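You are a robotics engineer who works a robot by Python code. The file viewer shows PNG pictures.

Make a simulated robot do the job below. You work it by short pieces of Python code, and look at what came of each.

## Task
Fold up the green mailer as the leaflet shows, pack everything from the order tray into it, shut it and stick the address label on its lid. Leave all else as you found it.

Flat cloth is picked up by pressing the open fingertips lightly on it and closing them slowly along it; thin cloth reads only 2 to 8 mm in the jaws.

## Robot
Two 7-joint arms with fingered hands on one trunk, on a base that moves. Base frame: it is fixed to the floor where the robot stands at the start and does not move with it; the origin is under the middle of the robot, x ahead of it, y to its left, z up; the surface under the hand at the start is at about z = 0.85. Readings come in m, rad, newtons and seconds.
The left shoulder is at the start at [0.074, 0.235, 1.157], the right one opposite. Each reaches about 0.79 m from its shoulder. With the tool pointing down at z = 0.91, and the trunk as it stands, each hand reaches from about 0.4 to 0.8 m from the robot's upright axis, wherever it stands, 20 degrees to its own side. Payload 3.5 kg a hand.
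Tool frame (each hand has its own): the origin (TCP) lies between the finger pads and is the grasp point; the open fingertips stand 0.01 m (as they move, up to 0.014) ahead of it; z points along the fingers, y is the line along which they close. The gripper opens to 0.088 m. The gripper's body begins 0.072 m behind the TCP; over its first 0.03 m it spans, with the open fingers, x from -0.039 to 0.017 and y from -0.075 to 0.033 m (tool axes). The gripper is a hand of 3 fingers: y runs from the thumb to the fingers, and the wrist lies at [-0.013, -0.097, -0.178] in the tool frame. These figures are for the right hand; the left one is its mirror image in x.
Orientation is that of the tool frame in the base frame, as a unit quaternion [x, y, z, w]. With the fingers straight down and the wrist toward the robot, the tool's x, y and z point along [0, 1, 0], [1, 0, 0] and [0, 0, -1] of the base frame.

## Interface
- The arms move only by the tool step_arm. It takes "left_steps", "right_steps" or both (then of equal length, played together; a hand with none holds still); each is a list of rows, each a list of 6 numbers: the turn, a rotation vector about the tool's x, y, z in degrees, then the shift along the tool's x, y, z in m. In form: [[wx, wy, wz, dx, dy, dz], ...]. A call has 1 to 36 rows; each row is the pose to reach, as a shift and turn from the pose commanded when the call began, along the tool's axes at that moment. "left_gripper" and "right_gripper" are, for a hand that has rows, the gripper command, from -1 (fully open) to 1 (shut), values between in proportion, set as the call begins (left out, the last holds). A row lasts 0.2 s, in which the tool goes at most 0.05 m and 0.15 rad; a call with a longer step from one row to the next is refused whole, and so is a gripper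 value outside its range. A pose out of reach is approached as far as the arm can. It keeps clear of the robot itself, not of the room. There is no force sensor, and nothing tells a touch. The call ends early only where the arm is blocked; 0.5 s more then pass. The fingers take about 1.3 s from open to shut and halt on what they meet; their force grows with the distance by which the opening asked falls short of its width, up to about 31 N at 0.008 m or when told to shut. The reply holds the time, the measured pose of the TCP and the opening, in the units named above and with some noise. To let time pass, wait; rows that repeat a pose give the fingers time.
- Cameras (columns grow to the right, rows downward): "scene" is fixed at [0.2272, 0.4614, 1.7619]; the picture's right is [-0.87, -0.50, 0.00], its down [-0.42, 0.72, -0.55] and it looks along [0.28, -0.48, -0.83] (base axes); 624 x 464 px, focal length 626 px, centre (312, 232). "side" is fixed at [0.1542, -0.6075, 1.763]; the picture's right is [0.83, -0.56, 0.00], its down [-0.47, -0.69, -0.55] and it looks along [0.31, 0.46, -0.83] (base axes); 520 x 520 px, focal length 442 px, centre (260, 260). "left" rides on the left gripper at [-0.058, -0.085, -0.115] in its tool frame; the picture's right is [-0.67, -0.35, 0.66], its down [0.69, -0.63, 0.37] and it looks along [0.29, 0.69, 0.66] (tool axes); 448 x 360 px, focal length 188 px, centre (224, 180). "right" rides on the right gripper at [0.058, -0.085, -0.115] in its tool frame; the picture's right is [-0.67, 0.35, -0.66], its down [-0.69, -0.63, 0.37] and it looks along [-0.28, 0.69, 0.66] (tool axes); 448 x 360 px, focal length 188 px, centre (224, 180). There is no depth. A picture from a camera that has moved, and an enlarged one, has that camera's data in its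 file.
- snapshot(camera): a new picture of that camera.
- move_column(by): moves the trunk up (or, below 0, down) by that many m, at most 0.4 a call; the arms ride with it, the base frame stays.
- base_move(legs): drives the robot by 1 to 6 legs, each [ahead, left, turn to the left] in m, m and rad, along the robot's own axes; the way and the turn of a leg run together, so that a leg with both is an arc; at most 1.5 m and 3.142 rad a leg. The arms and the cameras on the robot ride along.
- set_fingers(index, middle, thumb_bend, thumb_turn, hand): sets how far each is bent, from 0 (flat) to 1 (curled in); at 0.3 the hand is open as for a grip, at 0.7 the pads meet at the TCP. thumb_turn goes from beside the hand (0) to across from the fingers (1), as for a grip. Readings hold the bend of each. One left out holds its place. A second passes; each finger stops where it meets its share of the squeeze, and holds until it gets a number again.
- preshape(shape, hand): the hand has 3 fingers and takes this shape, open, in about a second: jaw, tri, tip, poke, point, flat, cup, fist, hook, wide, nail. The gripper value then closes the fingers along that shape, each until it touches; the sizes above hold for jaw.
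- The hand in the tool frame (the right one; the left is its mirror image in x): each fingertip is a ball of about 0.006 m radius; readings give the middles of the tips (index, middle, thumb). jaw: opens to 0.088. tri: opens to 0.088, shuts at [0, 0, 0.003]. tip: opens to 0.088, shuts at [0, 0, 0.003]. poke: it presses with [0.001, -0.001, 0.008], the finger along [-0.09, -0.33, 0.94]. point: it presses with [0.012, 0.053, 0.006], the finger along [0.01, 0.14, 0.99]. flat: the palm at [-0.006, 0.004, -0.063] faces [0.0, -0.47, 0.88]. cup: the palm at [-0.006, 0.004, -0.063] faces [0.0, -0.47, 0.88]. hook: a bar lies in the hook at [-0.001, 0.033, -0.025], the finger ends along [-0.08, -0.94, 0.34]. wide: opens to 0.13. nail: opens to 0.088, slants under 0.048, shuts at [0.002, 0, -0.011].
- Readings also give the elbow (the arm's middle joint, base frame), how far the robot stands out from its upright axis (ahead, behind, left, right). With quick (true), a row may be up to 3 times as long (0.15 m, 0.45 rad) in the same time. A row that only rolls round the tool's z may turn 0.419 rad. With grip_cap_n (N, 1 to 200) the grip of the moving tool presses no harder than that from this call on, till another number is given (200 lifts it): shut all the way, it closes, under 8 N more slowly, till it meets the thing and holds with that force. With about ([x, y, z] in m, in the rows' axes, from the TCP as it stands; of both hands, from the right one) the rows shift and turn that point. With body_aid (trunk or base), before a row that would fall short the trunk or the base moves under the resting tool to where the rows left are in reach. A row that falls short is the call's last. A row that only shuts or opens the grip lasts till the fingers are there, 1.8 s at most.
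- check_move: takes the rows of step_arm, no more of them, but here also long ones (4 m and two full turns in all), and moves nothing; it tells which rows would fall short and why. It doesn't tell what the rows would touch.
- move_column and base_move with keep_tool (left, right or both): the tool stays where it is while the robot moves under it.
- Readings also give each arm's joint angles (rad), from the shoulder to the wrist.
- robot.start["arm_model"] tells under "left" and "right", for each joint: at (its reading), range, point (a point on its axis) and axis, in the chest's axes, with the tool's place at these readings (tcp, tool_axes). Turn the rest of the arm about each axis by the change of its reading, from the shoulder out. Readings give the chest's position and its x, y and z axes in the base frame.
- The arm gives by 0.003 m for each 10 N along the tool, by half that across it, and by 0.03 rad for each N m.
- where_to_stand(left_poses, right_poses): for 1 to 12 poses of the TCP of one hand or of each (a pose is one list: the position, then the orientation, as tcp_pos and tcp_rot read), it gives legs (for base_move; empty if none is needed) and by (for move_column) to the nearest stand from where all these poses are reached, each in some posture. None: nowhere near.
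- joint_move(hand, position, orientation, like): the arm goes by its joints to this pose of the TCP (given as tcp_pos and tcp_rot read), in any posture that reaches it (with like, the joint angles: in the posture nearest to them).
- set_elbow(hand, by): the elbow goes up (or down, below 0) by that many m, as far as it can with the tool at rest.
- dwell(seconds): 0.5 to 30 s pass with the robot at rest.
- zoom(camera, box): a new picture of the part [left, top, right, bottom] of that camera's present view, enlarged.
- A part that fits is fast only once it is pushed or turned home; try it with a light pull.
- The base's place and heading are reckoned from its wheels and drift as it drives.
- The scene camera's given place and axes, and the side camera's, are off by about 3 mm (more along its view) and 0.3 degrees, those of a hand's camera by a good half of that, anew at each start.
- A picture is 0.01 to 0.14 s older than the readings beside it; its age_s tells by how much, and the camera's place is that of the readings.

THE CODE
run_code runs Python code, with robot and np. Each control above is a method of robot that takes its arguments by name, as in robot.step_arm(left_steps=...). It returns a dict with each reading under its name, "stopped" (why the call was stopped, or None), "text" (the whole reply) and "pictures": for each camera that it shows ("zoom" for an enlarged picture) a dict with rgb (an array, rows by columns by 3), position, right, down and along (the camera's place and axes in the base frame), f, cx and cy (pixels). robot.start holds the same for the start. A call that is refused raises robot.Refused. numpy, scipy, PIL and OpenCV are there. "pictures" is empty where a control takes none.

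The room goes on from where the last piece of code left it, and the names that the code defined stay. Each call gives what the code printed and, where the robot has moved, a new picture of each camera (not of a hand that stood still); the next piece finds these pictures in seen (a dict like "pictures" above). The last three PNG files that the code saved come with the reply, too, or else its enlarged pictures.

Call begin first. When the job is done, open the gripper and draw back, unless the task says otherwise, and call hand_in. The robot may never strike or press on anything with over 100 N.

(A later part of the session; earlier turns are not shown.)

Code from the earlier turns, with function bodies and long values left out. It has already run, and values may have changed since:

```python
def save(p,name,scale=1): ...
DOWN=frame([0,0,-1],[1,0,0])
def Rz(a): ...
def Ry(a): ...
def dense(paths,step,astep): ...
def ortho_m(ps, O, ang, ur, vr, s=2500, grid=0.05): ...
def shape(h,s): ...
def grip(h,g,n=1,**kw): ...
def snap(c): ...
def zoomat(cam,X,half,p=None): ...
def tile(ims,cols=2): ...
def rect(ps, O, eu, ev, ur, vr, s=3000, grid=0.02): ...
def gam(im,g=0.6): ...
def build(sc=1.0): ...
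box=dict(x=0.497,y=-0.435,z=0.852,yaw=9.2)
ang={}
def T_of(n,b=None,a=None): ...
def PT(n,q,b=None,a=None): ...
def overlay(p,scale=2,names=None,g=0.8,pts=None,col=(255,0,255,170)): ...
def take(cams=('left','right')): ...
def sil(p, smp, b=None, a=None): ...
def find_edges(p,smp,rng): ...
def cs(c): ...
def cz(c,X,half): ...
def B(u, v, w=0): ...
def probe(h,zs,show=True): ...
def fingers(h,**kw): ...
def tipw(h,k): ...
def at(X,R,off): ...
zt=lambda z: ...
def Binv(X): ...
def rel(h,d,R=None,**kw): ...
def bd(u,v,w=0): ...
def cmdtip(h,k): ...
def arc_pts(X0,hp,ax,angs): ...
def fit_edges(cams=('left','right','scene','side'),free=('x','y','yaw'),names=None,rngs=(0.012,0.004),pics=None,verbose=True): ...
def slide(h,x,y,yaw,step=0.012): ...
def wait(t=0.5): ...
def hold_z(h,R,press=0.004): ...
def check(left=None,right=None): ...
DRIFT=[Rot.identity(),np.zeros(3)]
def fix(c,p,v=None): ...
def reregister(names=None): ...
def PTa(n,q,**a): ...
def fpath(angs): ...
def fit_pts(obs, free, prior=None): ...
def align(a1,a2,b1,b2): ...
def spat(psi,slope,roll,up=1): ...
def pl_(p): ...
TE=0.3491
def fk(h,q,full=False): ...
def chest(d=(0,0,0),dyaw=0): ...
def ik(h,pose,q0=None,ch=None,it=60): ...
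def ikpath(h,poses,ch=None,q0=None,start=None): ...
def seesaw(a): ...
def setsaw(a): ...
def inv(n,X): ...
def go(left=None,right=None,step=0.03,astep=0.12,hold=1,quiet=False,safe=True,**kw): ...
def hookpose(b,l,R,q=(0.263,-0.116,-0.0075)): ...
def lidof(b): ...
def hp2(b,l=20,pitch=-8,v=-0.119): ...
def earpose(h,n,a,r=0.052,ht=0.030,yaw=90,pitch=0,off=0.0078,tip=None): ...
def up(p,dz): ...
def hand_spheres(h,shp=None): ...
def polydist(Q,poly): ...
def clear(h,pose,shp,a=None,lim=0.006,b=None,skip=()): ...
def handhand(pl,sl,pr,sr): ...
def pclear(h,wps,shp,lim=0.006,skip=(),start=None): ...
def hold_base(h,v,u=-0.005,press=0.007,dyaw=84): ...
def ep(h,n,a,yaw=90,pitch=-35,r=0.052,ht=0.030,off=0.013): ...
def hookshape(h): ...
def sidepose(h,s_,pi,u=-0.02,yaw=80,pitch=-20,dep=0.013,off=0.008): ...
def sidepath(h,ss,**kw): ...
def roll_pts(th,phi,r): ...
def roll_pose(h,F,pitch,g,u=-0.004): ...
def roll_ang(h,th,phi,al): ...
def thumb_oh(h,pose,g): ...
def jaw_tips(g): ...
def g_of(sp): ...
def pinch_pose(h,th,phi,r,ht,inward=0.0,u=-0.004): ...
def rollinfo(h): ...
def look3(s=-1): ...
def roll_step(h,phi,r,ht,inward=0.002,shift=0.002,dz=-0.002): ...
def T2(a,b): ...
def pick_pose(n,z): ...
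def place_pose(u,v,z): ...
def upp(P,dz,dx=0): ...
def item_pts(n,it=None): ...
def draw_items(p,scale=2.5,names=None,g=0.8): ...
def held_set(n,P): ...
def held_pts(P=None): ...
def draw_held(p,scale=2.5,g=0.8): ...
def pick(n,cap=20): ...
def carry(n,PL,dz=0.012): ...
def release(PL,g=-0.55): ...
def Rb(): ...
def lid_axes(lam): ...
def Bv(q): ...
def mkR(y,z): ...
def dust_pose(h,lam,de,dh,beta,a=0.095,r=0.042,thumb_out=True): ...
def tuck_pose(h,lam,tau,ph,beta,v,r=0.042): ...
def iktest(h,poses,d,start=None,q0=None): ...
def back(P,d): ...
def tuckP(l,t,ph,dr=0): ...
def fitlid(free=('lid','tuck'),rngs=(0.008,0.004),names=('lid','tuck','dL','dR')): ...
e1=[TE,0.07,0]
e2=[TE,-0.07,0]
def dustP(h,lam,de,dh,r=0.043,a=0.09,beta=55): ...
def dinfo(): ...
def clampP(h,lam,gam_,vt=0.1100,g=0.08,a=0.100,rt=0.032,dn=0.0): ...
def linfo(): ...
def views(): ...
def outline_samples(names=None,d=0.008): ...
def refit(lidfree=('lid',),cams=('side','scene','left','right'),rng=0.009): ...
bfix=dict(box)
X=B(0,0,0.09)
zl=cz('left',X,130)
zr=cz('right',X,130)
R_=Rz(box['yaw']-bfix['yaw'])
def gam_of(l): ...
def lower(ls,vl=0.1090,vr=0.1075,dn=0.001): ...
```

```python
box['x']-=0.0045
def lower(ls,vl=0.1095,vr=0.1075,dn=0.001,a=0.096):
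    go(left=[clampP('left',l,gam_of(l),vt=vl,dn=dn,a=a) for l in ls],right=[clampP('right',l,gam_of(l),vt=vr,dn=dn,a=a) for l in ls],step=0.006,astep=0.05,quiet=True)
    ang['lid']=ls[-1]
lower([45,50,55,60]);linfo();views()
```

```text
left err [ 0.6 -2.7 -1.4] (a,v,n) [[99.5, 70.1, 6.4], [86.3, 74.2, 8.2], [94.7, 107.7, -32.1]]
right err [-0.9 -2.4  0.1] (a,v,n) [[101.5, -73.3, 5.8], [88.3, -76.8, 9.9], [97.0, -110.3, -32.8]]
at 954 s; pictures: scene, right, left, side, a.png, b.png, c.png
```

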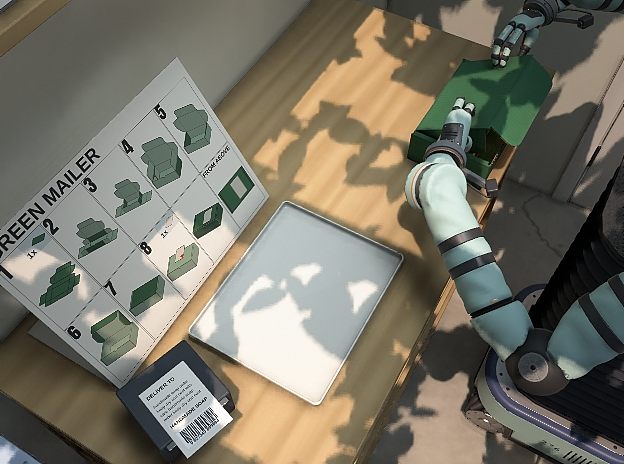

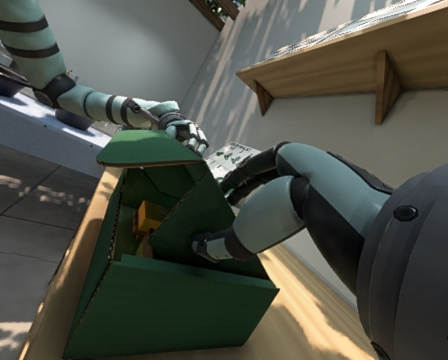

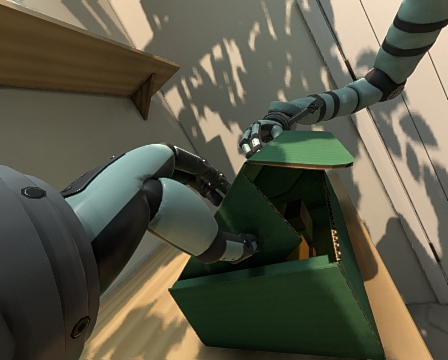

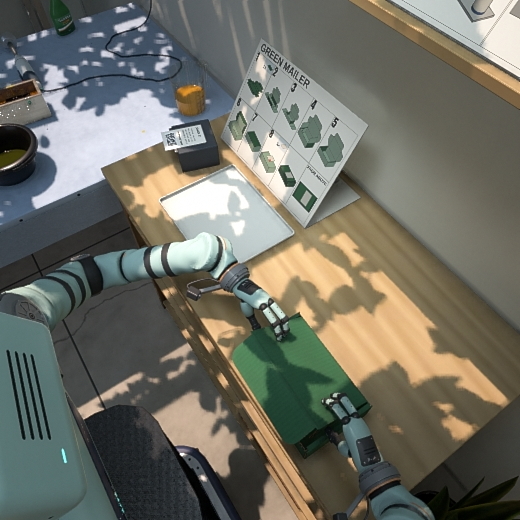

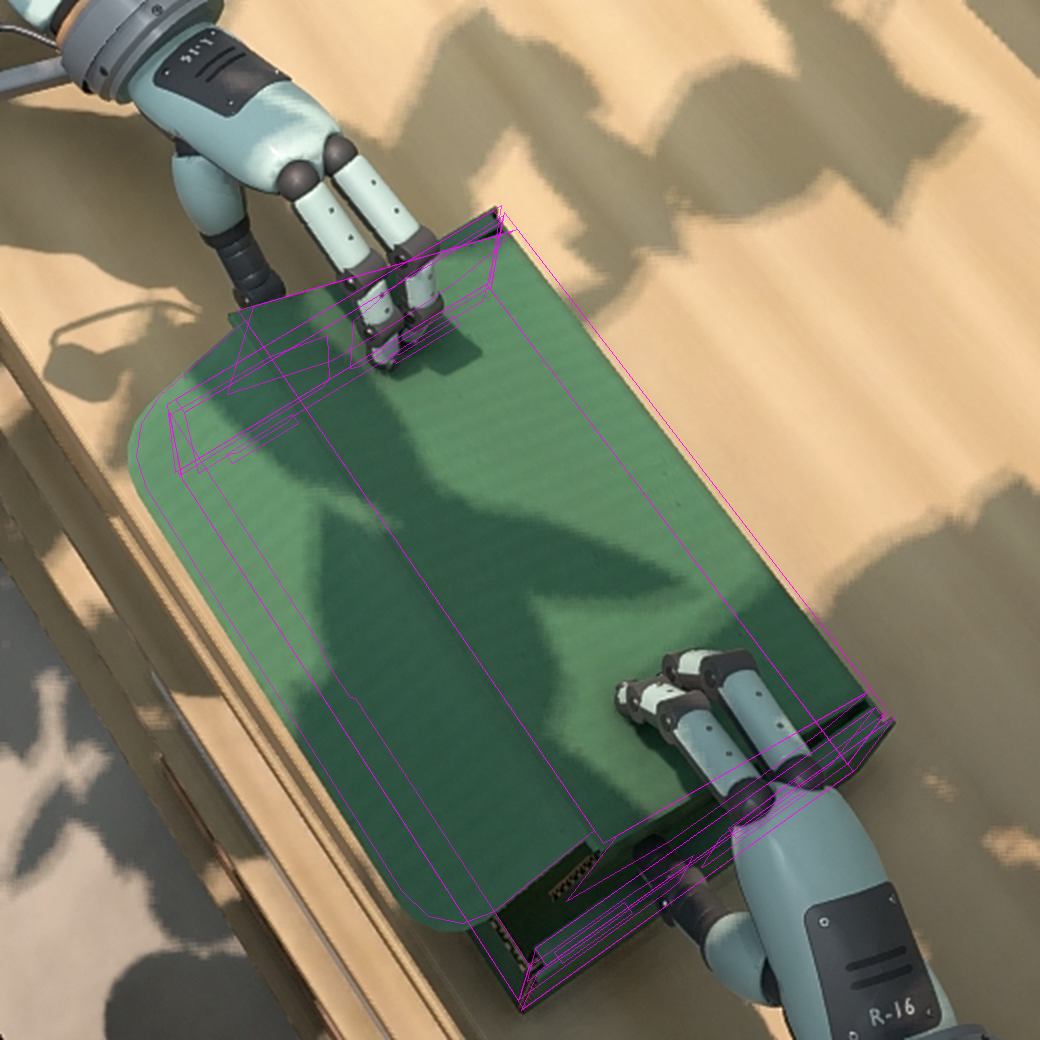

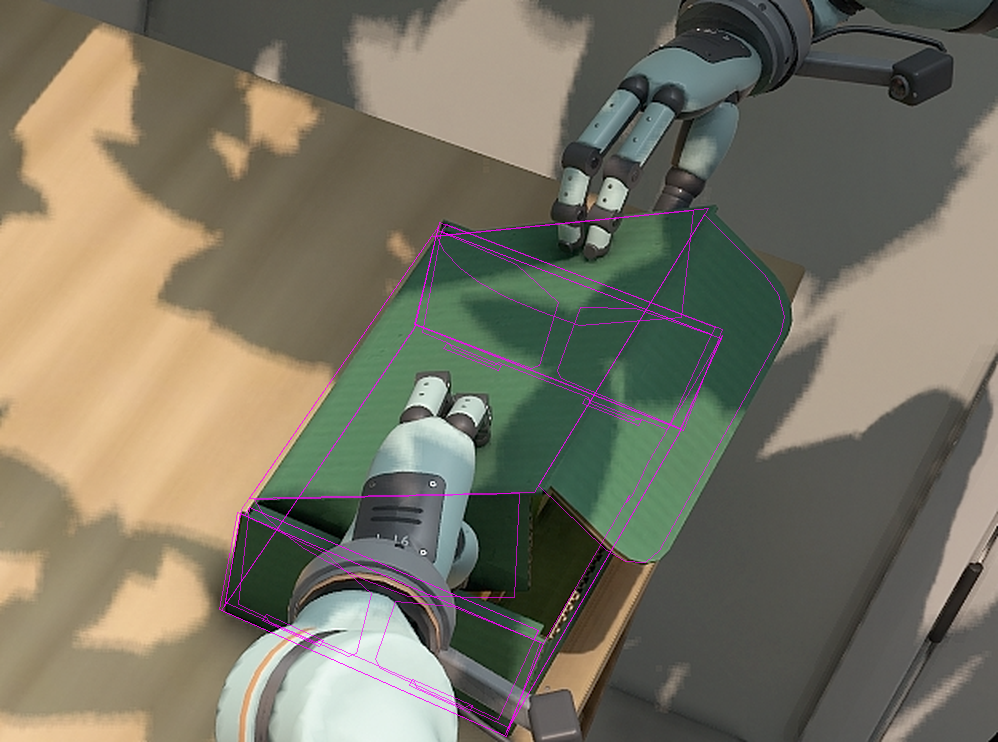

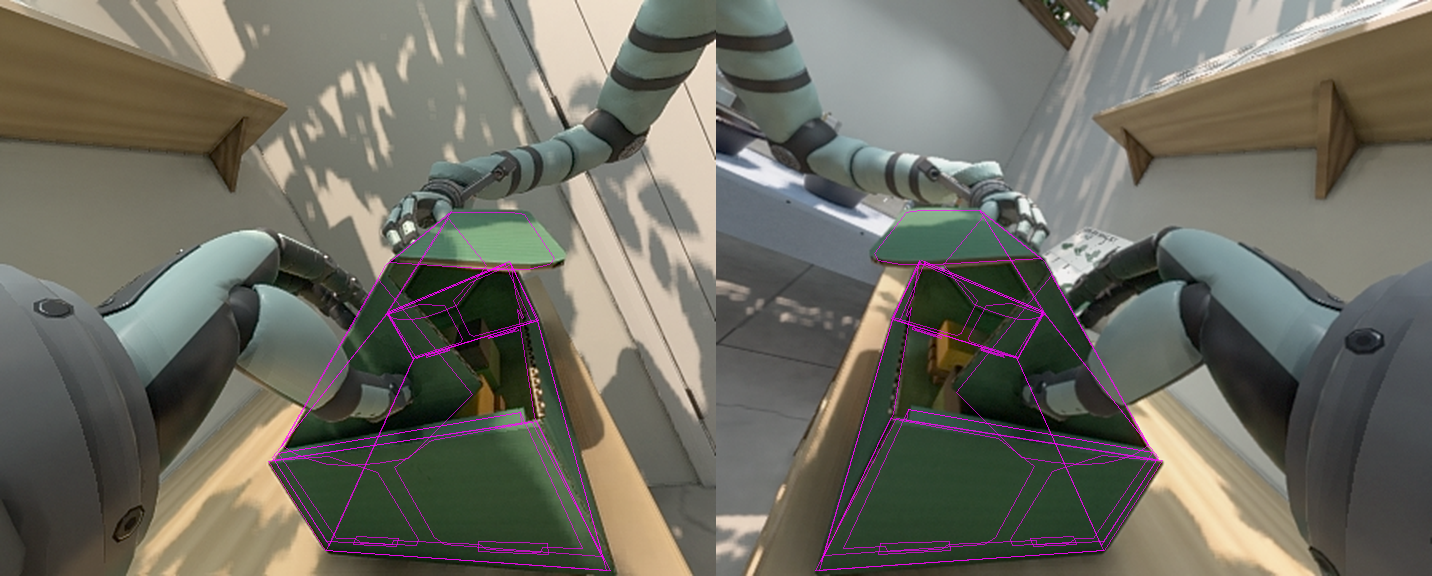

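```python
go(left=clampP('left',60,19,vt=0.124,dn=0.001,a=0.096),right=clampP('right',60,19,vt=0.122,dn=0.001,a=0.096),step=0.005,quiet=True)
go(left=clampP('left',50,23,vt=0.124,dn=0.002,a=0.096),right=clampP('right',50,23,vt=0.122,dn=0.002,a=0.096),step=0.004,quiet=True)
wait(0.5)
ang.update(dL=88,dR=88,back=91,lid=55);linfo();views()
```

```text
left err [-1.1 -1.9 -0.5] (a,v,n) [[100.6, 86.1, 14.9], [87.2, 90.2, 17.3], [98.9, 122.9, -22.8]]
right err [-0.8 -0.6 -3.2] (a,v,n) [[99.7, -85.6, 12.3], [85.4, -90.0, 16.3], [98.5, -123.3, -25.3]]
at 957 s; pictures: scene, right, left, side, a.png, b.png, c.png
```

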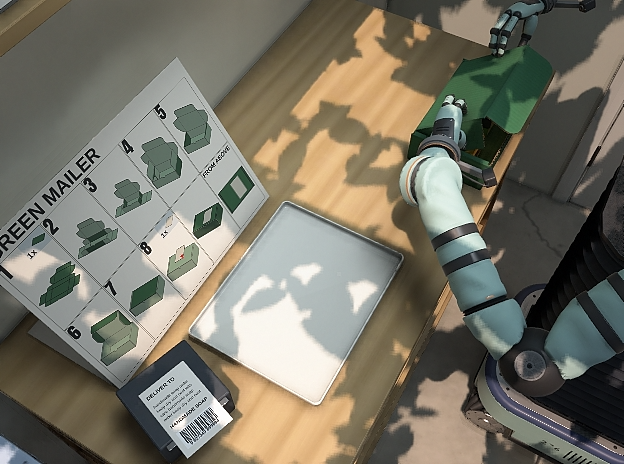

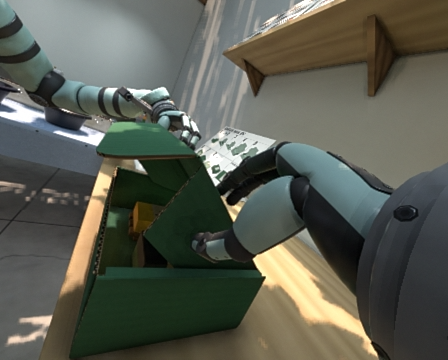

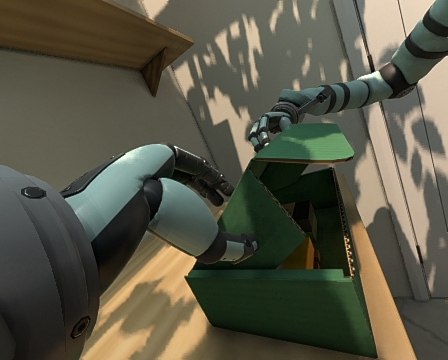

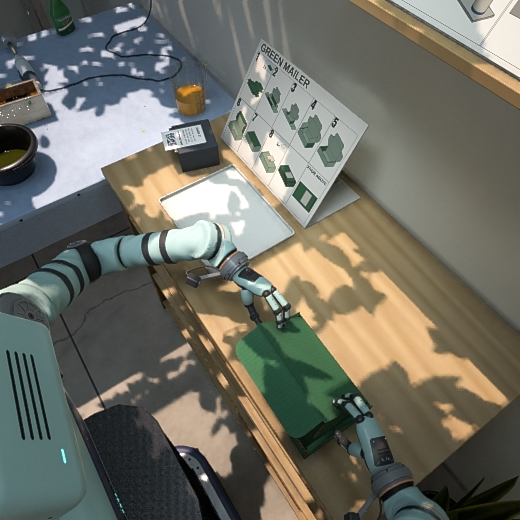

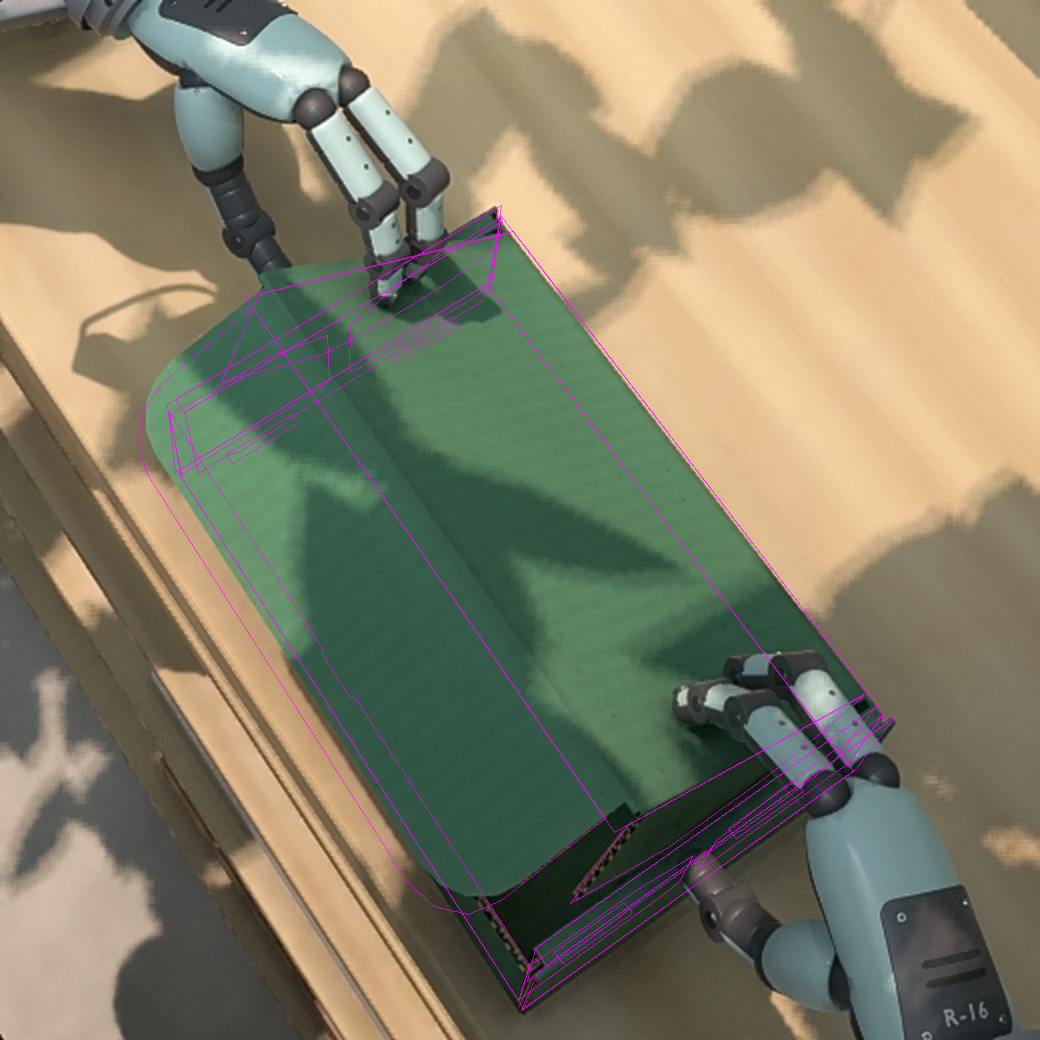

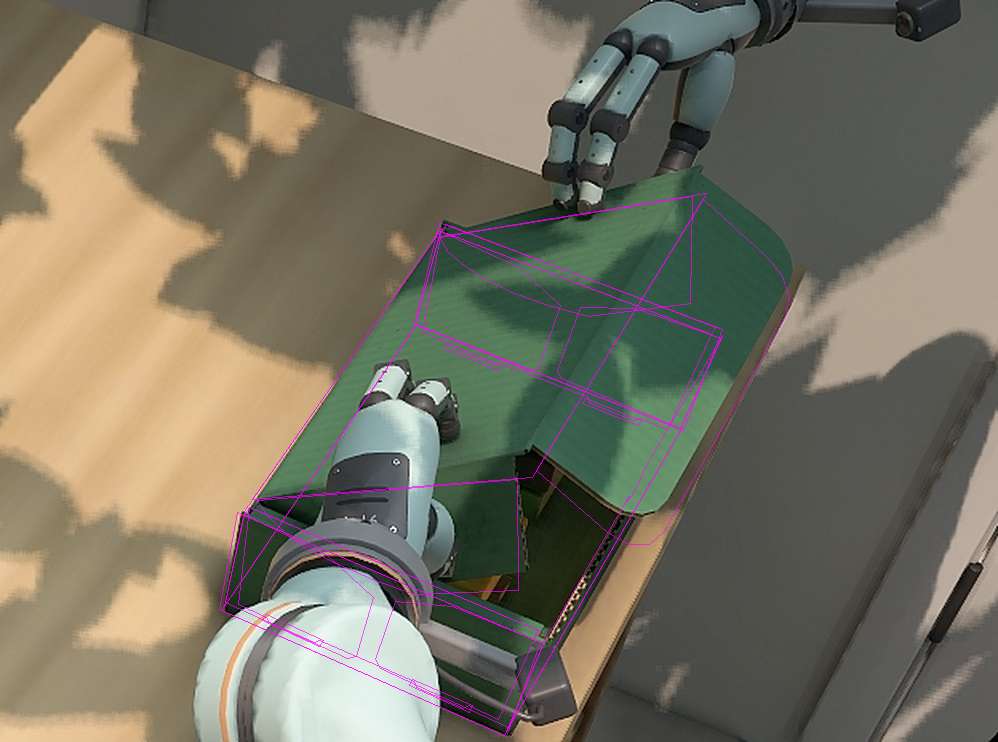

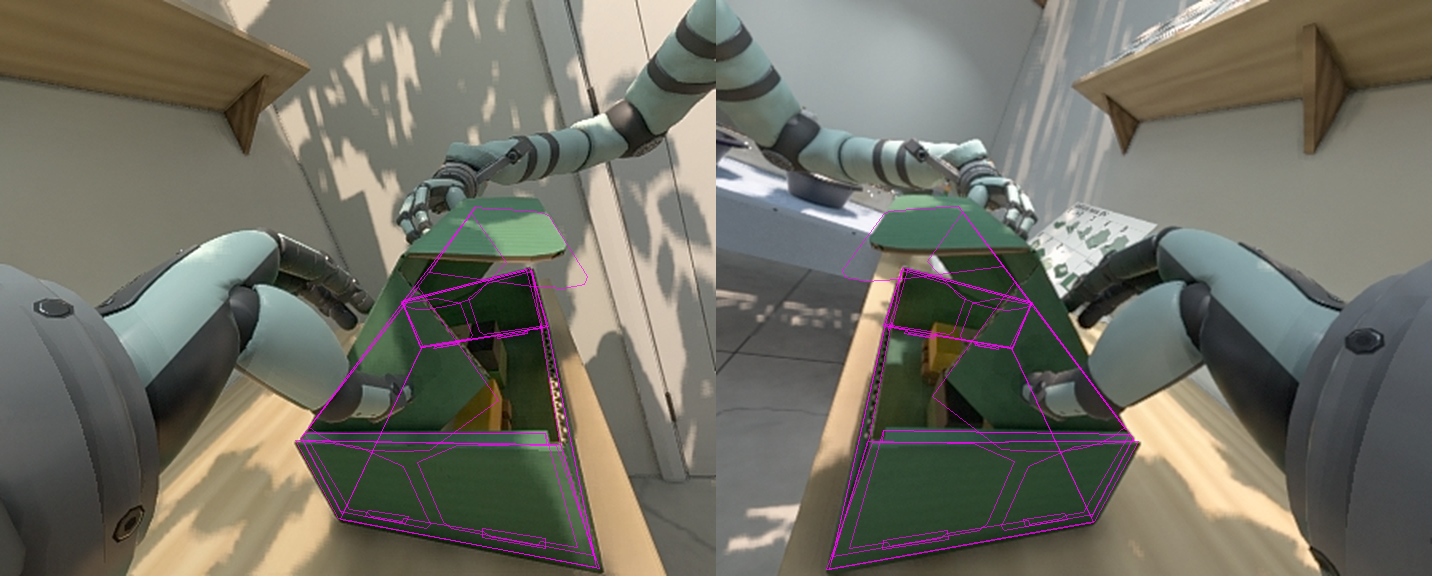

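```python
ang['back']=90.5
def lidP(h,l,dn=0.001): return clampP(h,l,max(12,gam_of(l)),vt=0.134,g=-0.28,dn=dn,a=0.096,rt=0.028)
for l in (50,64,76): print(l,clear('left',lidP('left',l),0.0563,{'lid':l-0.5},lim=0.005))
go(left=lidP('left',50),right=lidP('right',50),left_gripper=-0.28,right_gripper=-0.28,step=0.004,astep=0.04,quiet=True,hold=2)
ls=[55,60,65,70,76]
go(left=[lidP('left',l) for l in ls],right=[lidP('right',l) for l in ls],step=0.006,astep=0.05,quiet=True);ang['lid']=75;linfo()
save(overlay(cz('side',B(0,0,0.08),95),1.6),'d.png')
ls=[70,64,58,54]
go(left=[lidP('left',l) for l in ls],right=[lidP('right',l) for l in ls],step=0.005,astep=0.05,quiet=True);wait(0.5);ang['lid']=53.5;linfo()
X=B(0,0,0.1);save(overlay(cz('side',X,95),1.6),'a.png');save(tile([overlay(cs('left'),1.6,g=0.7),overlay(cs('right'),1.6,g=0.7)]),'c.png')
```

```text
50 indextip-lid:-0 middletip-lid:4
64 indextip-lid:-0 middletip-lid:3
76 indextip-lid:-0 middletip-lid:2
left err [ 0.3 -2.3  0.1] (a,v,n) [[101.0, 73.0, 5.1], [87.6, 74.8, 7.9], [95.1, 133.0, -28.8]]
right err [-0.2 -0.3  0.4] (a,v,n) [[101.0, -75.4, 5.8], [88.0, -77.6, 8.6], [95.6, -135.6, -28.8]]
left err [-0.5 -2.8 -0.9] (a,v,n) [[100.8, 72.5, 4.8], [88.1, 75.4, 9.2], [95.7, 132.5, -29.2]]
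right err [-0.6 -0.8 -0.3] (a,v,n) [[101.0, -76.1, 5.8], [88.6, -79.3, 10.3], [95.9, -136.1, -29.0]]
at 965 s; pictures: scene, right, left, side, d.png, a.png, c.png
```

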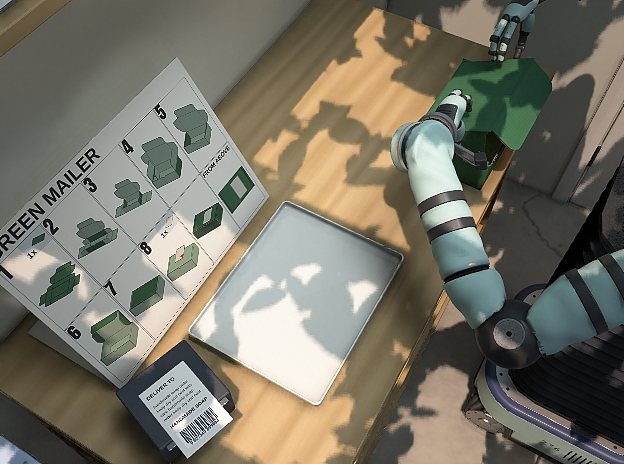

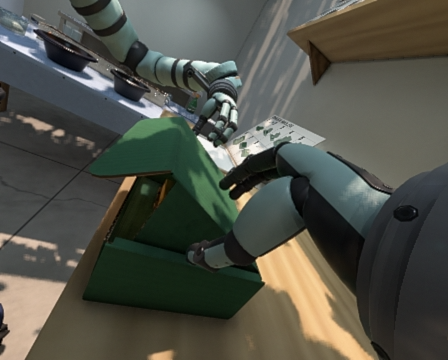

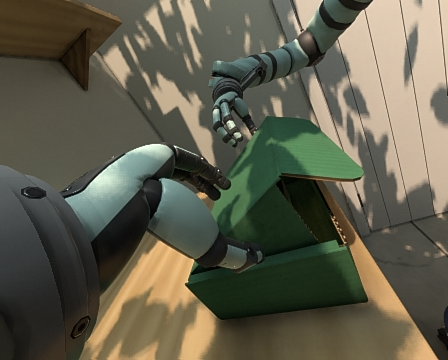

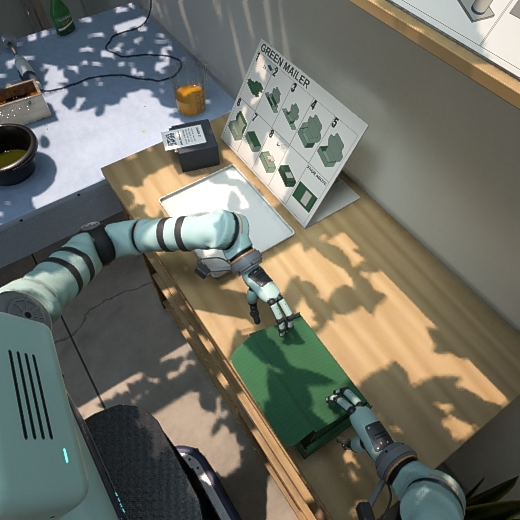

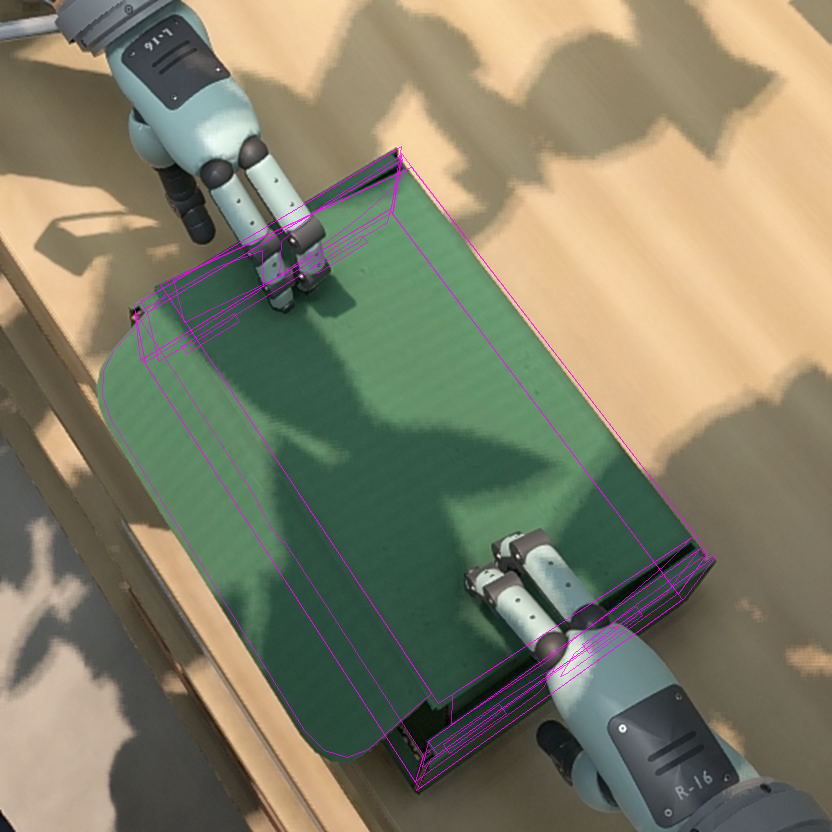

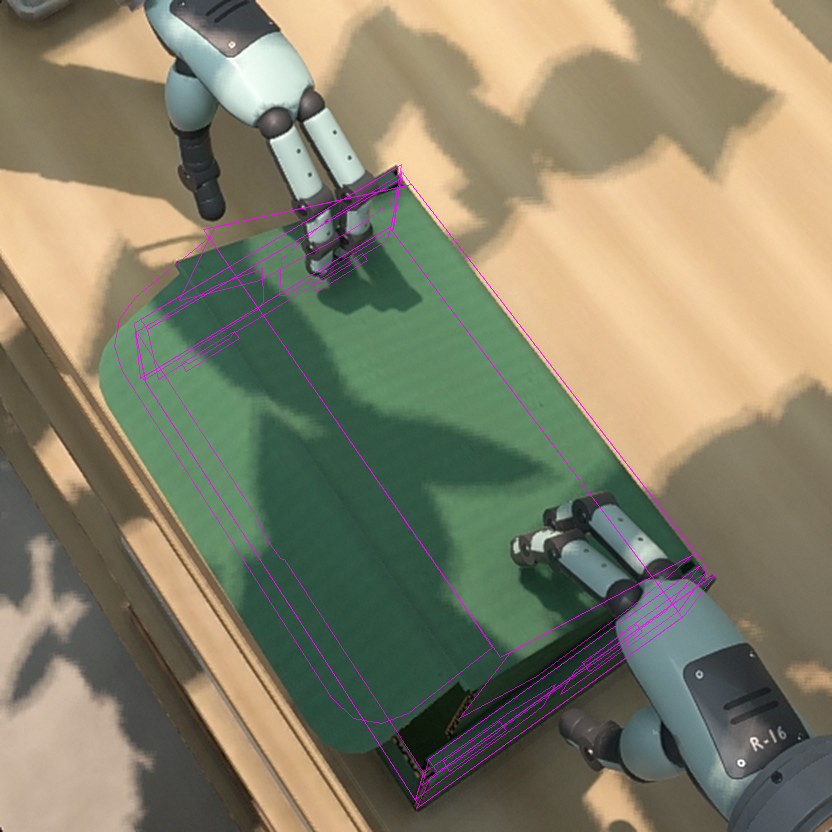

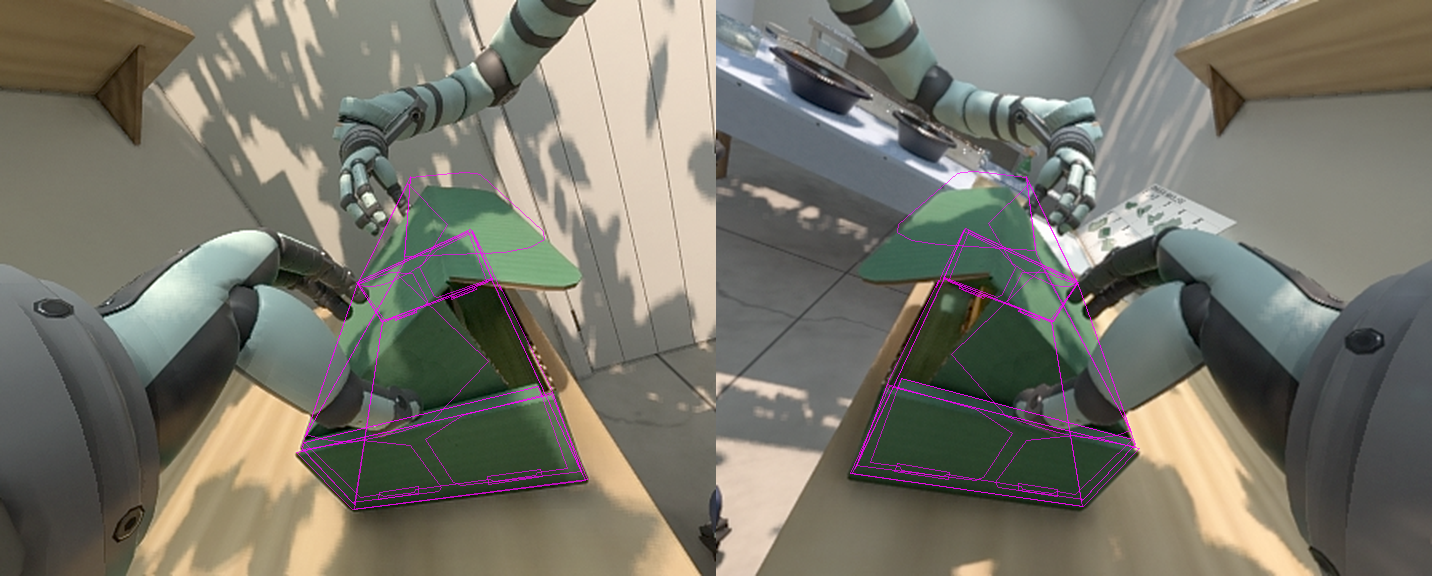

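```python
ang.update(lid=63)
go(left=(B(-0.03,0.20,0.13),Rz(-90)*Ry(-35)*DOWN),right=(B(-0.03,-0.20,0.13),Rz(90)*Ry(-35)*DOWN),step=0.015,quiet=True)
wait(1)
pics=refit(('lid','tuck','back'),rng=0.005)
zl=cz('left',B(-0.03,0.05,0.07),85);zr=cz('right',B(-0.03,-0.05,0.07),85)
save(overlay(zl,2.5,g=0.65),'a.png');save(overlay(zr,2.5,g=0.65),'b.png');save(overlay(pics[0],1.8),'c.png')
```

```text
{'x': 0.3809, 'y': -0.4097, 'z': 0.8515, 'yaw': -0.8563, 'pitch': 0.0} {'front': 88, 'back': 90.5, 'lid': 63, 'feR': 90, 'beR': 90, 'feL': 90, 'beL': 90, 'sL': 90, 'pL': 90, 'iL': 90, 'sR': 90, 'pR': 90, 'iR': 90, 'tuck': 60, 'dL': 88, 'dR': 88} med 0.60 [13, 20, 39, 23]
{'x': 0.3809, 'y': -0.4097, 'z': 0.8515, 'yaw': -0.8563, 'pitch': 0.0} {'front': 88, 'back': 97.0, 'lid': 54.0, 'feR': 90, 'beR': 90, 'feL': 90, 'beL': 90, 'sL': 90, 'pL': 90, 'iL': 90, 'sR': 90, 'pR': 90, 'iR': 90, 'tuck': 70.5, 'dL': 88, 'dR': 88} med 0.28 [25]
at 968 s; pictures: scene, right, left, side, a.png, b.png, c.png
```

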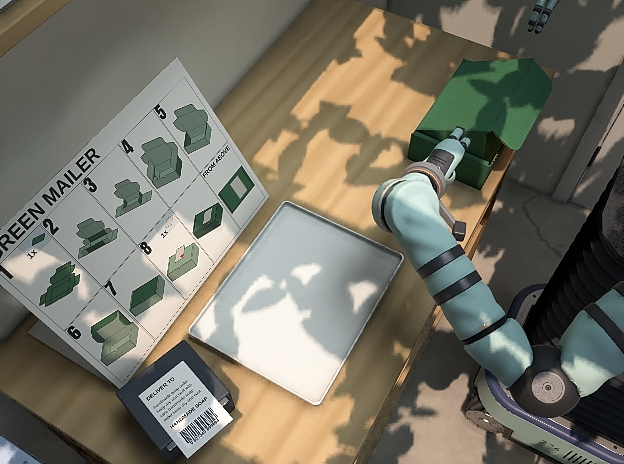

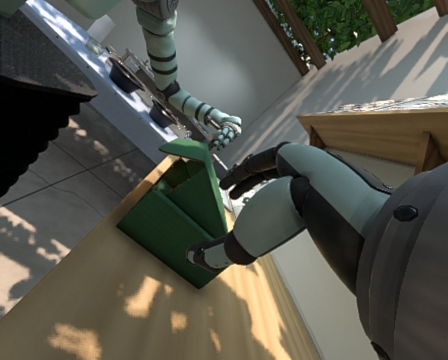

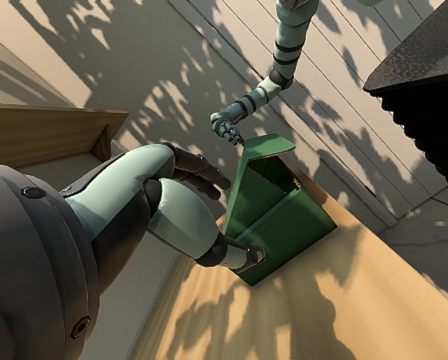

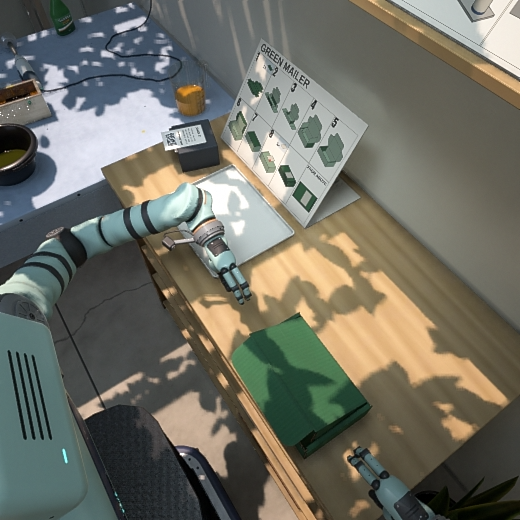

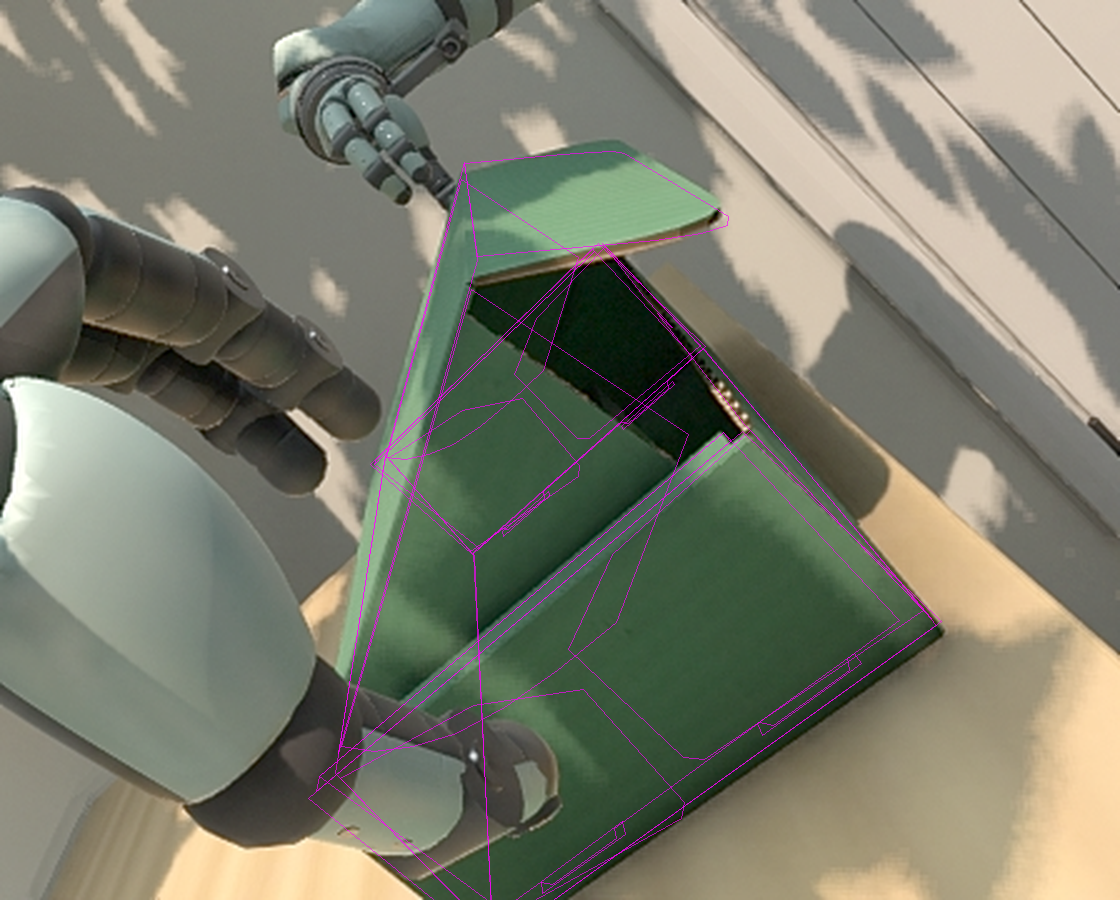

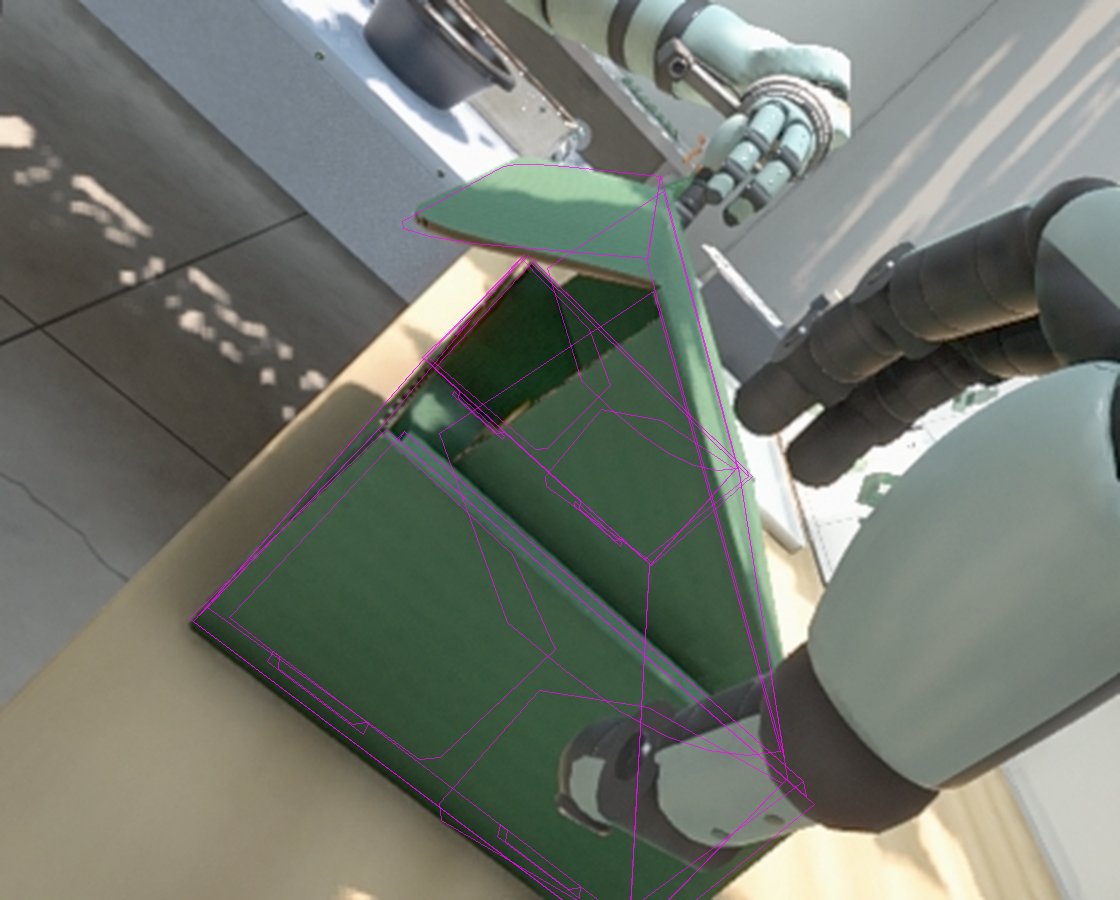

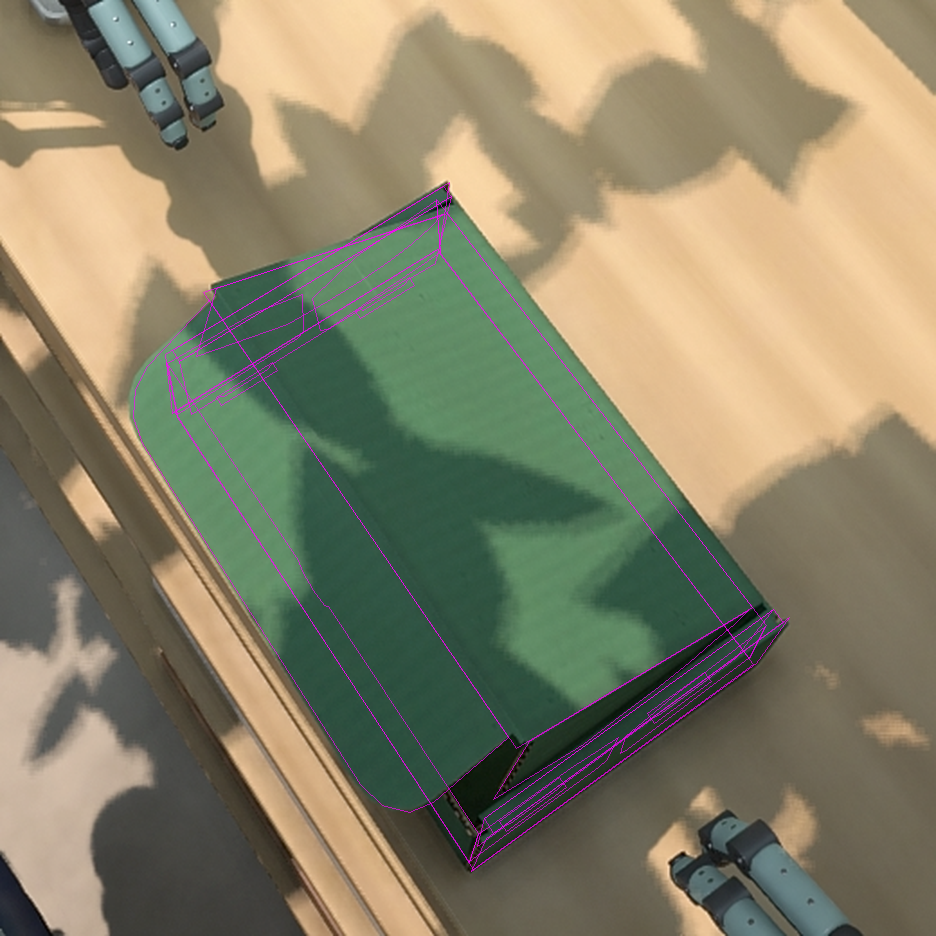

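```python
ang.update(back=90.5,lid=63,tuck=60)
k=2.5
obs=[(zl,470/k,287/k,'lid',[0.2869,0.1035,0]),(zr,658/k,289/k,'lid',[0.2869,-0.1035,0]),
 (zl,670/k,182/k,'tuck',e1,e2),(zl,716/k,212/k,'tuck',e1,e2),(zr,420/k,216/k,'tuck',e1,e2),(zr,466/k,190/k,'tuck',e1,e2),
 (zl,747/k,431/k,'front',[-0.1426,0.1123,0]),(zr,385/k,428/k,'front',[-0.1426,-0.1123,0])]
fit_pts(obs,('back','lid','tuck','front'))
save(overlay(zl,2.5,g=0.65),'a.png');save(overlay(pics[0],1.8),'c.png')
for tau in (60,90,100,102,104,106):
    print(tau,np.round(Binv(PTa('tuck',[TE,0,0],tuck=tau))*1000,1))
print('front top',np.round(Binv(PT('front',[-0.1426,0.05,0]))*1000,1),'crease',np.round(Binv(PT('lid',[0.2869,0,0]))*1000,1))
```

```text
{'x': 0.3809, 'y': -0.4097, 'z': 0.8515, 'yaw': -0.8563, 'pitch': 0.0} {'front': 88.5, 'back': 90.3, 'lid': 62.2, 'feR': 90, 'beR': 90, 'feL': 90, 'beL': 90, 'sL': 90, 'pL': 90, 'iL': 90, 'sR': 90, 'pR': 90, 'iR': 90, 'tuck': 61.8, 'dL': 88, 'dR': 88} res mm [-0.4  0.  -0.4 -0.  -0.6 -0.2  0.4  0.3 -1.1 -1.1  0.4 -0.7]
60 [-107.1   -0.   101.7]
90 [-83.3  -0.   80. ]
100 [-73.3  -0.   75.9]
102 [-71.2  -0.   75.2]
104 [-69.1  -0.   74.7]
106 [-67.   -0.   74.2]
front top [-75.6  50.   68.8] crease [-54.7  -0.  135.3]
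at 968 s; pictures: a.png, c.png
```

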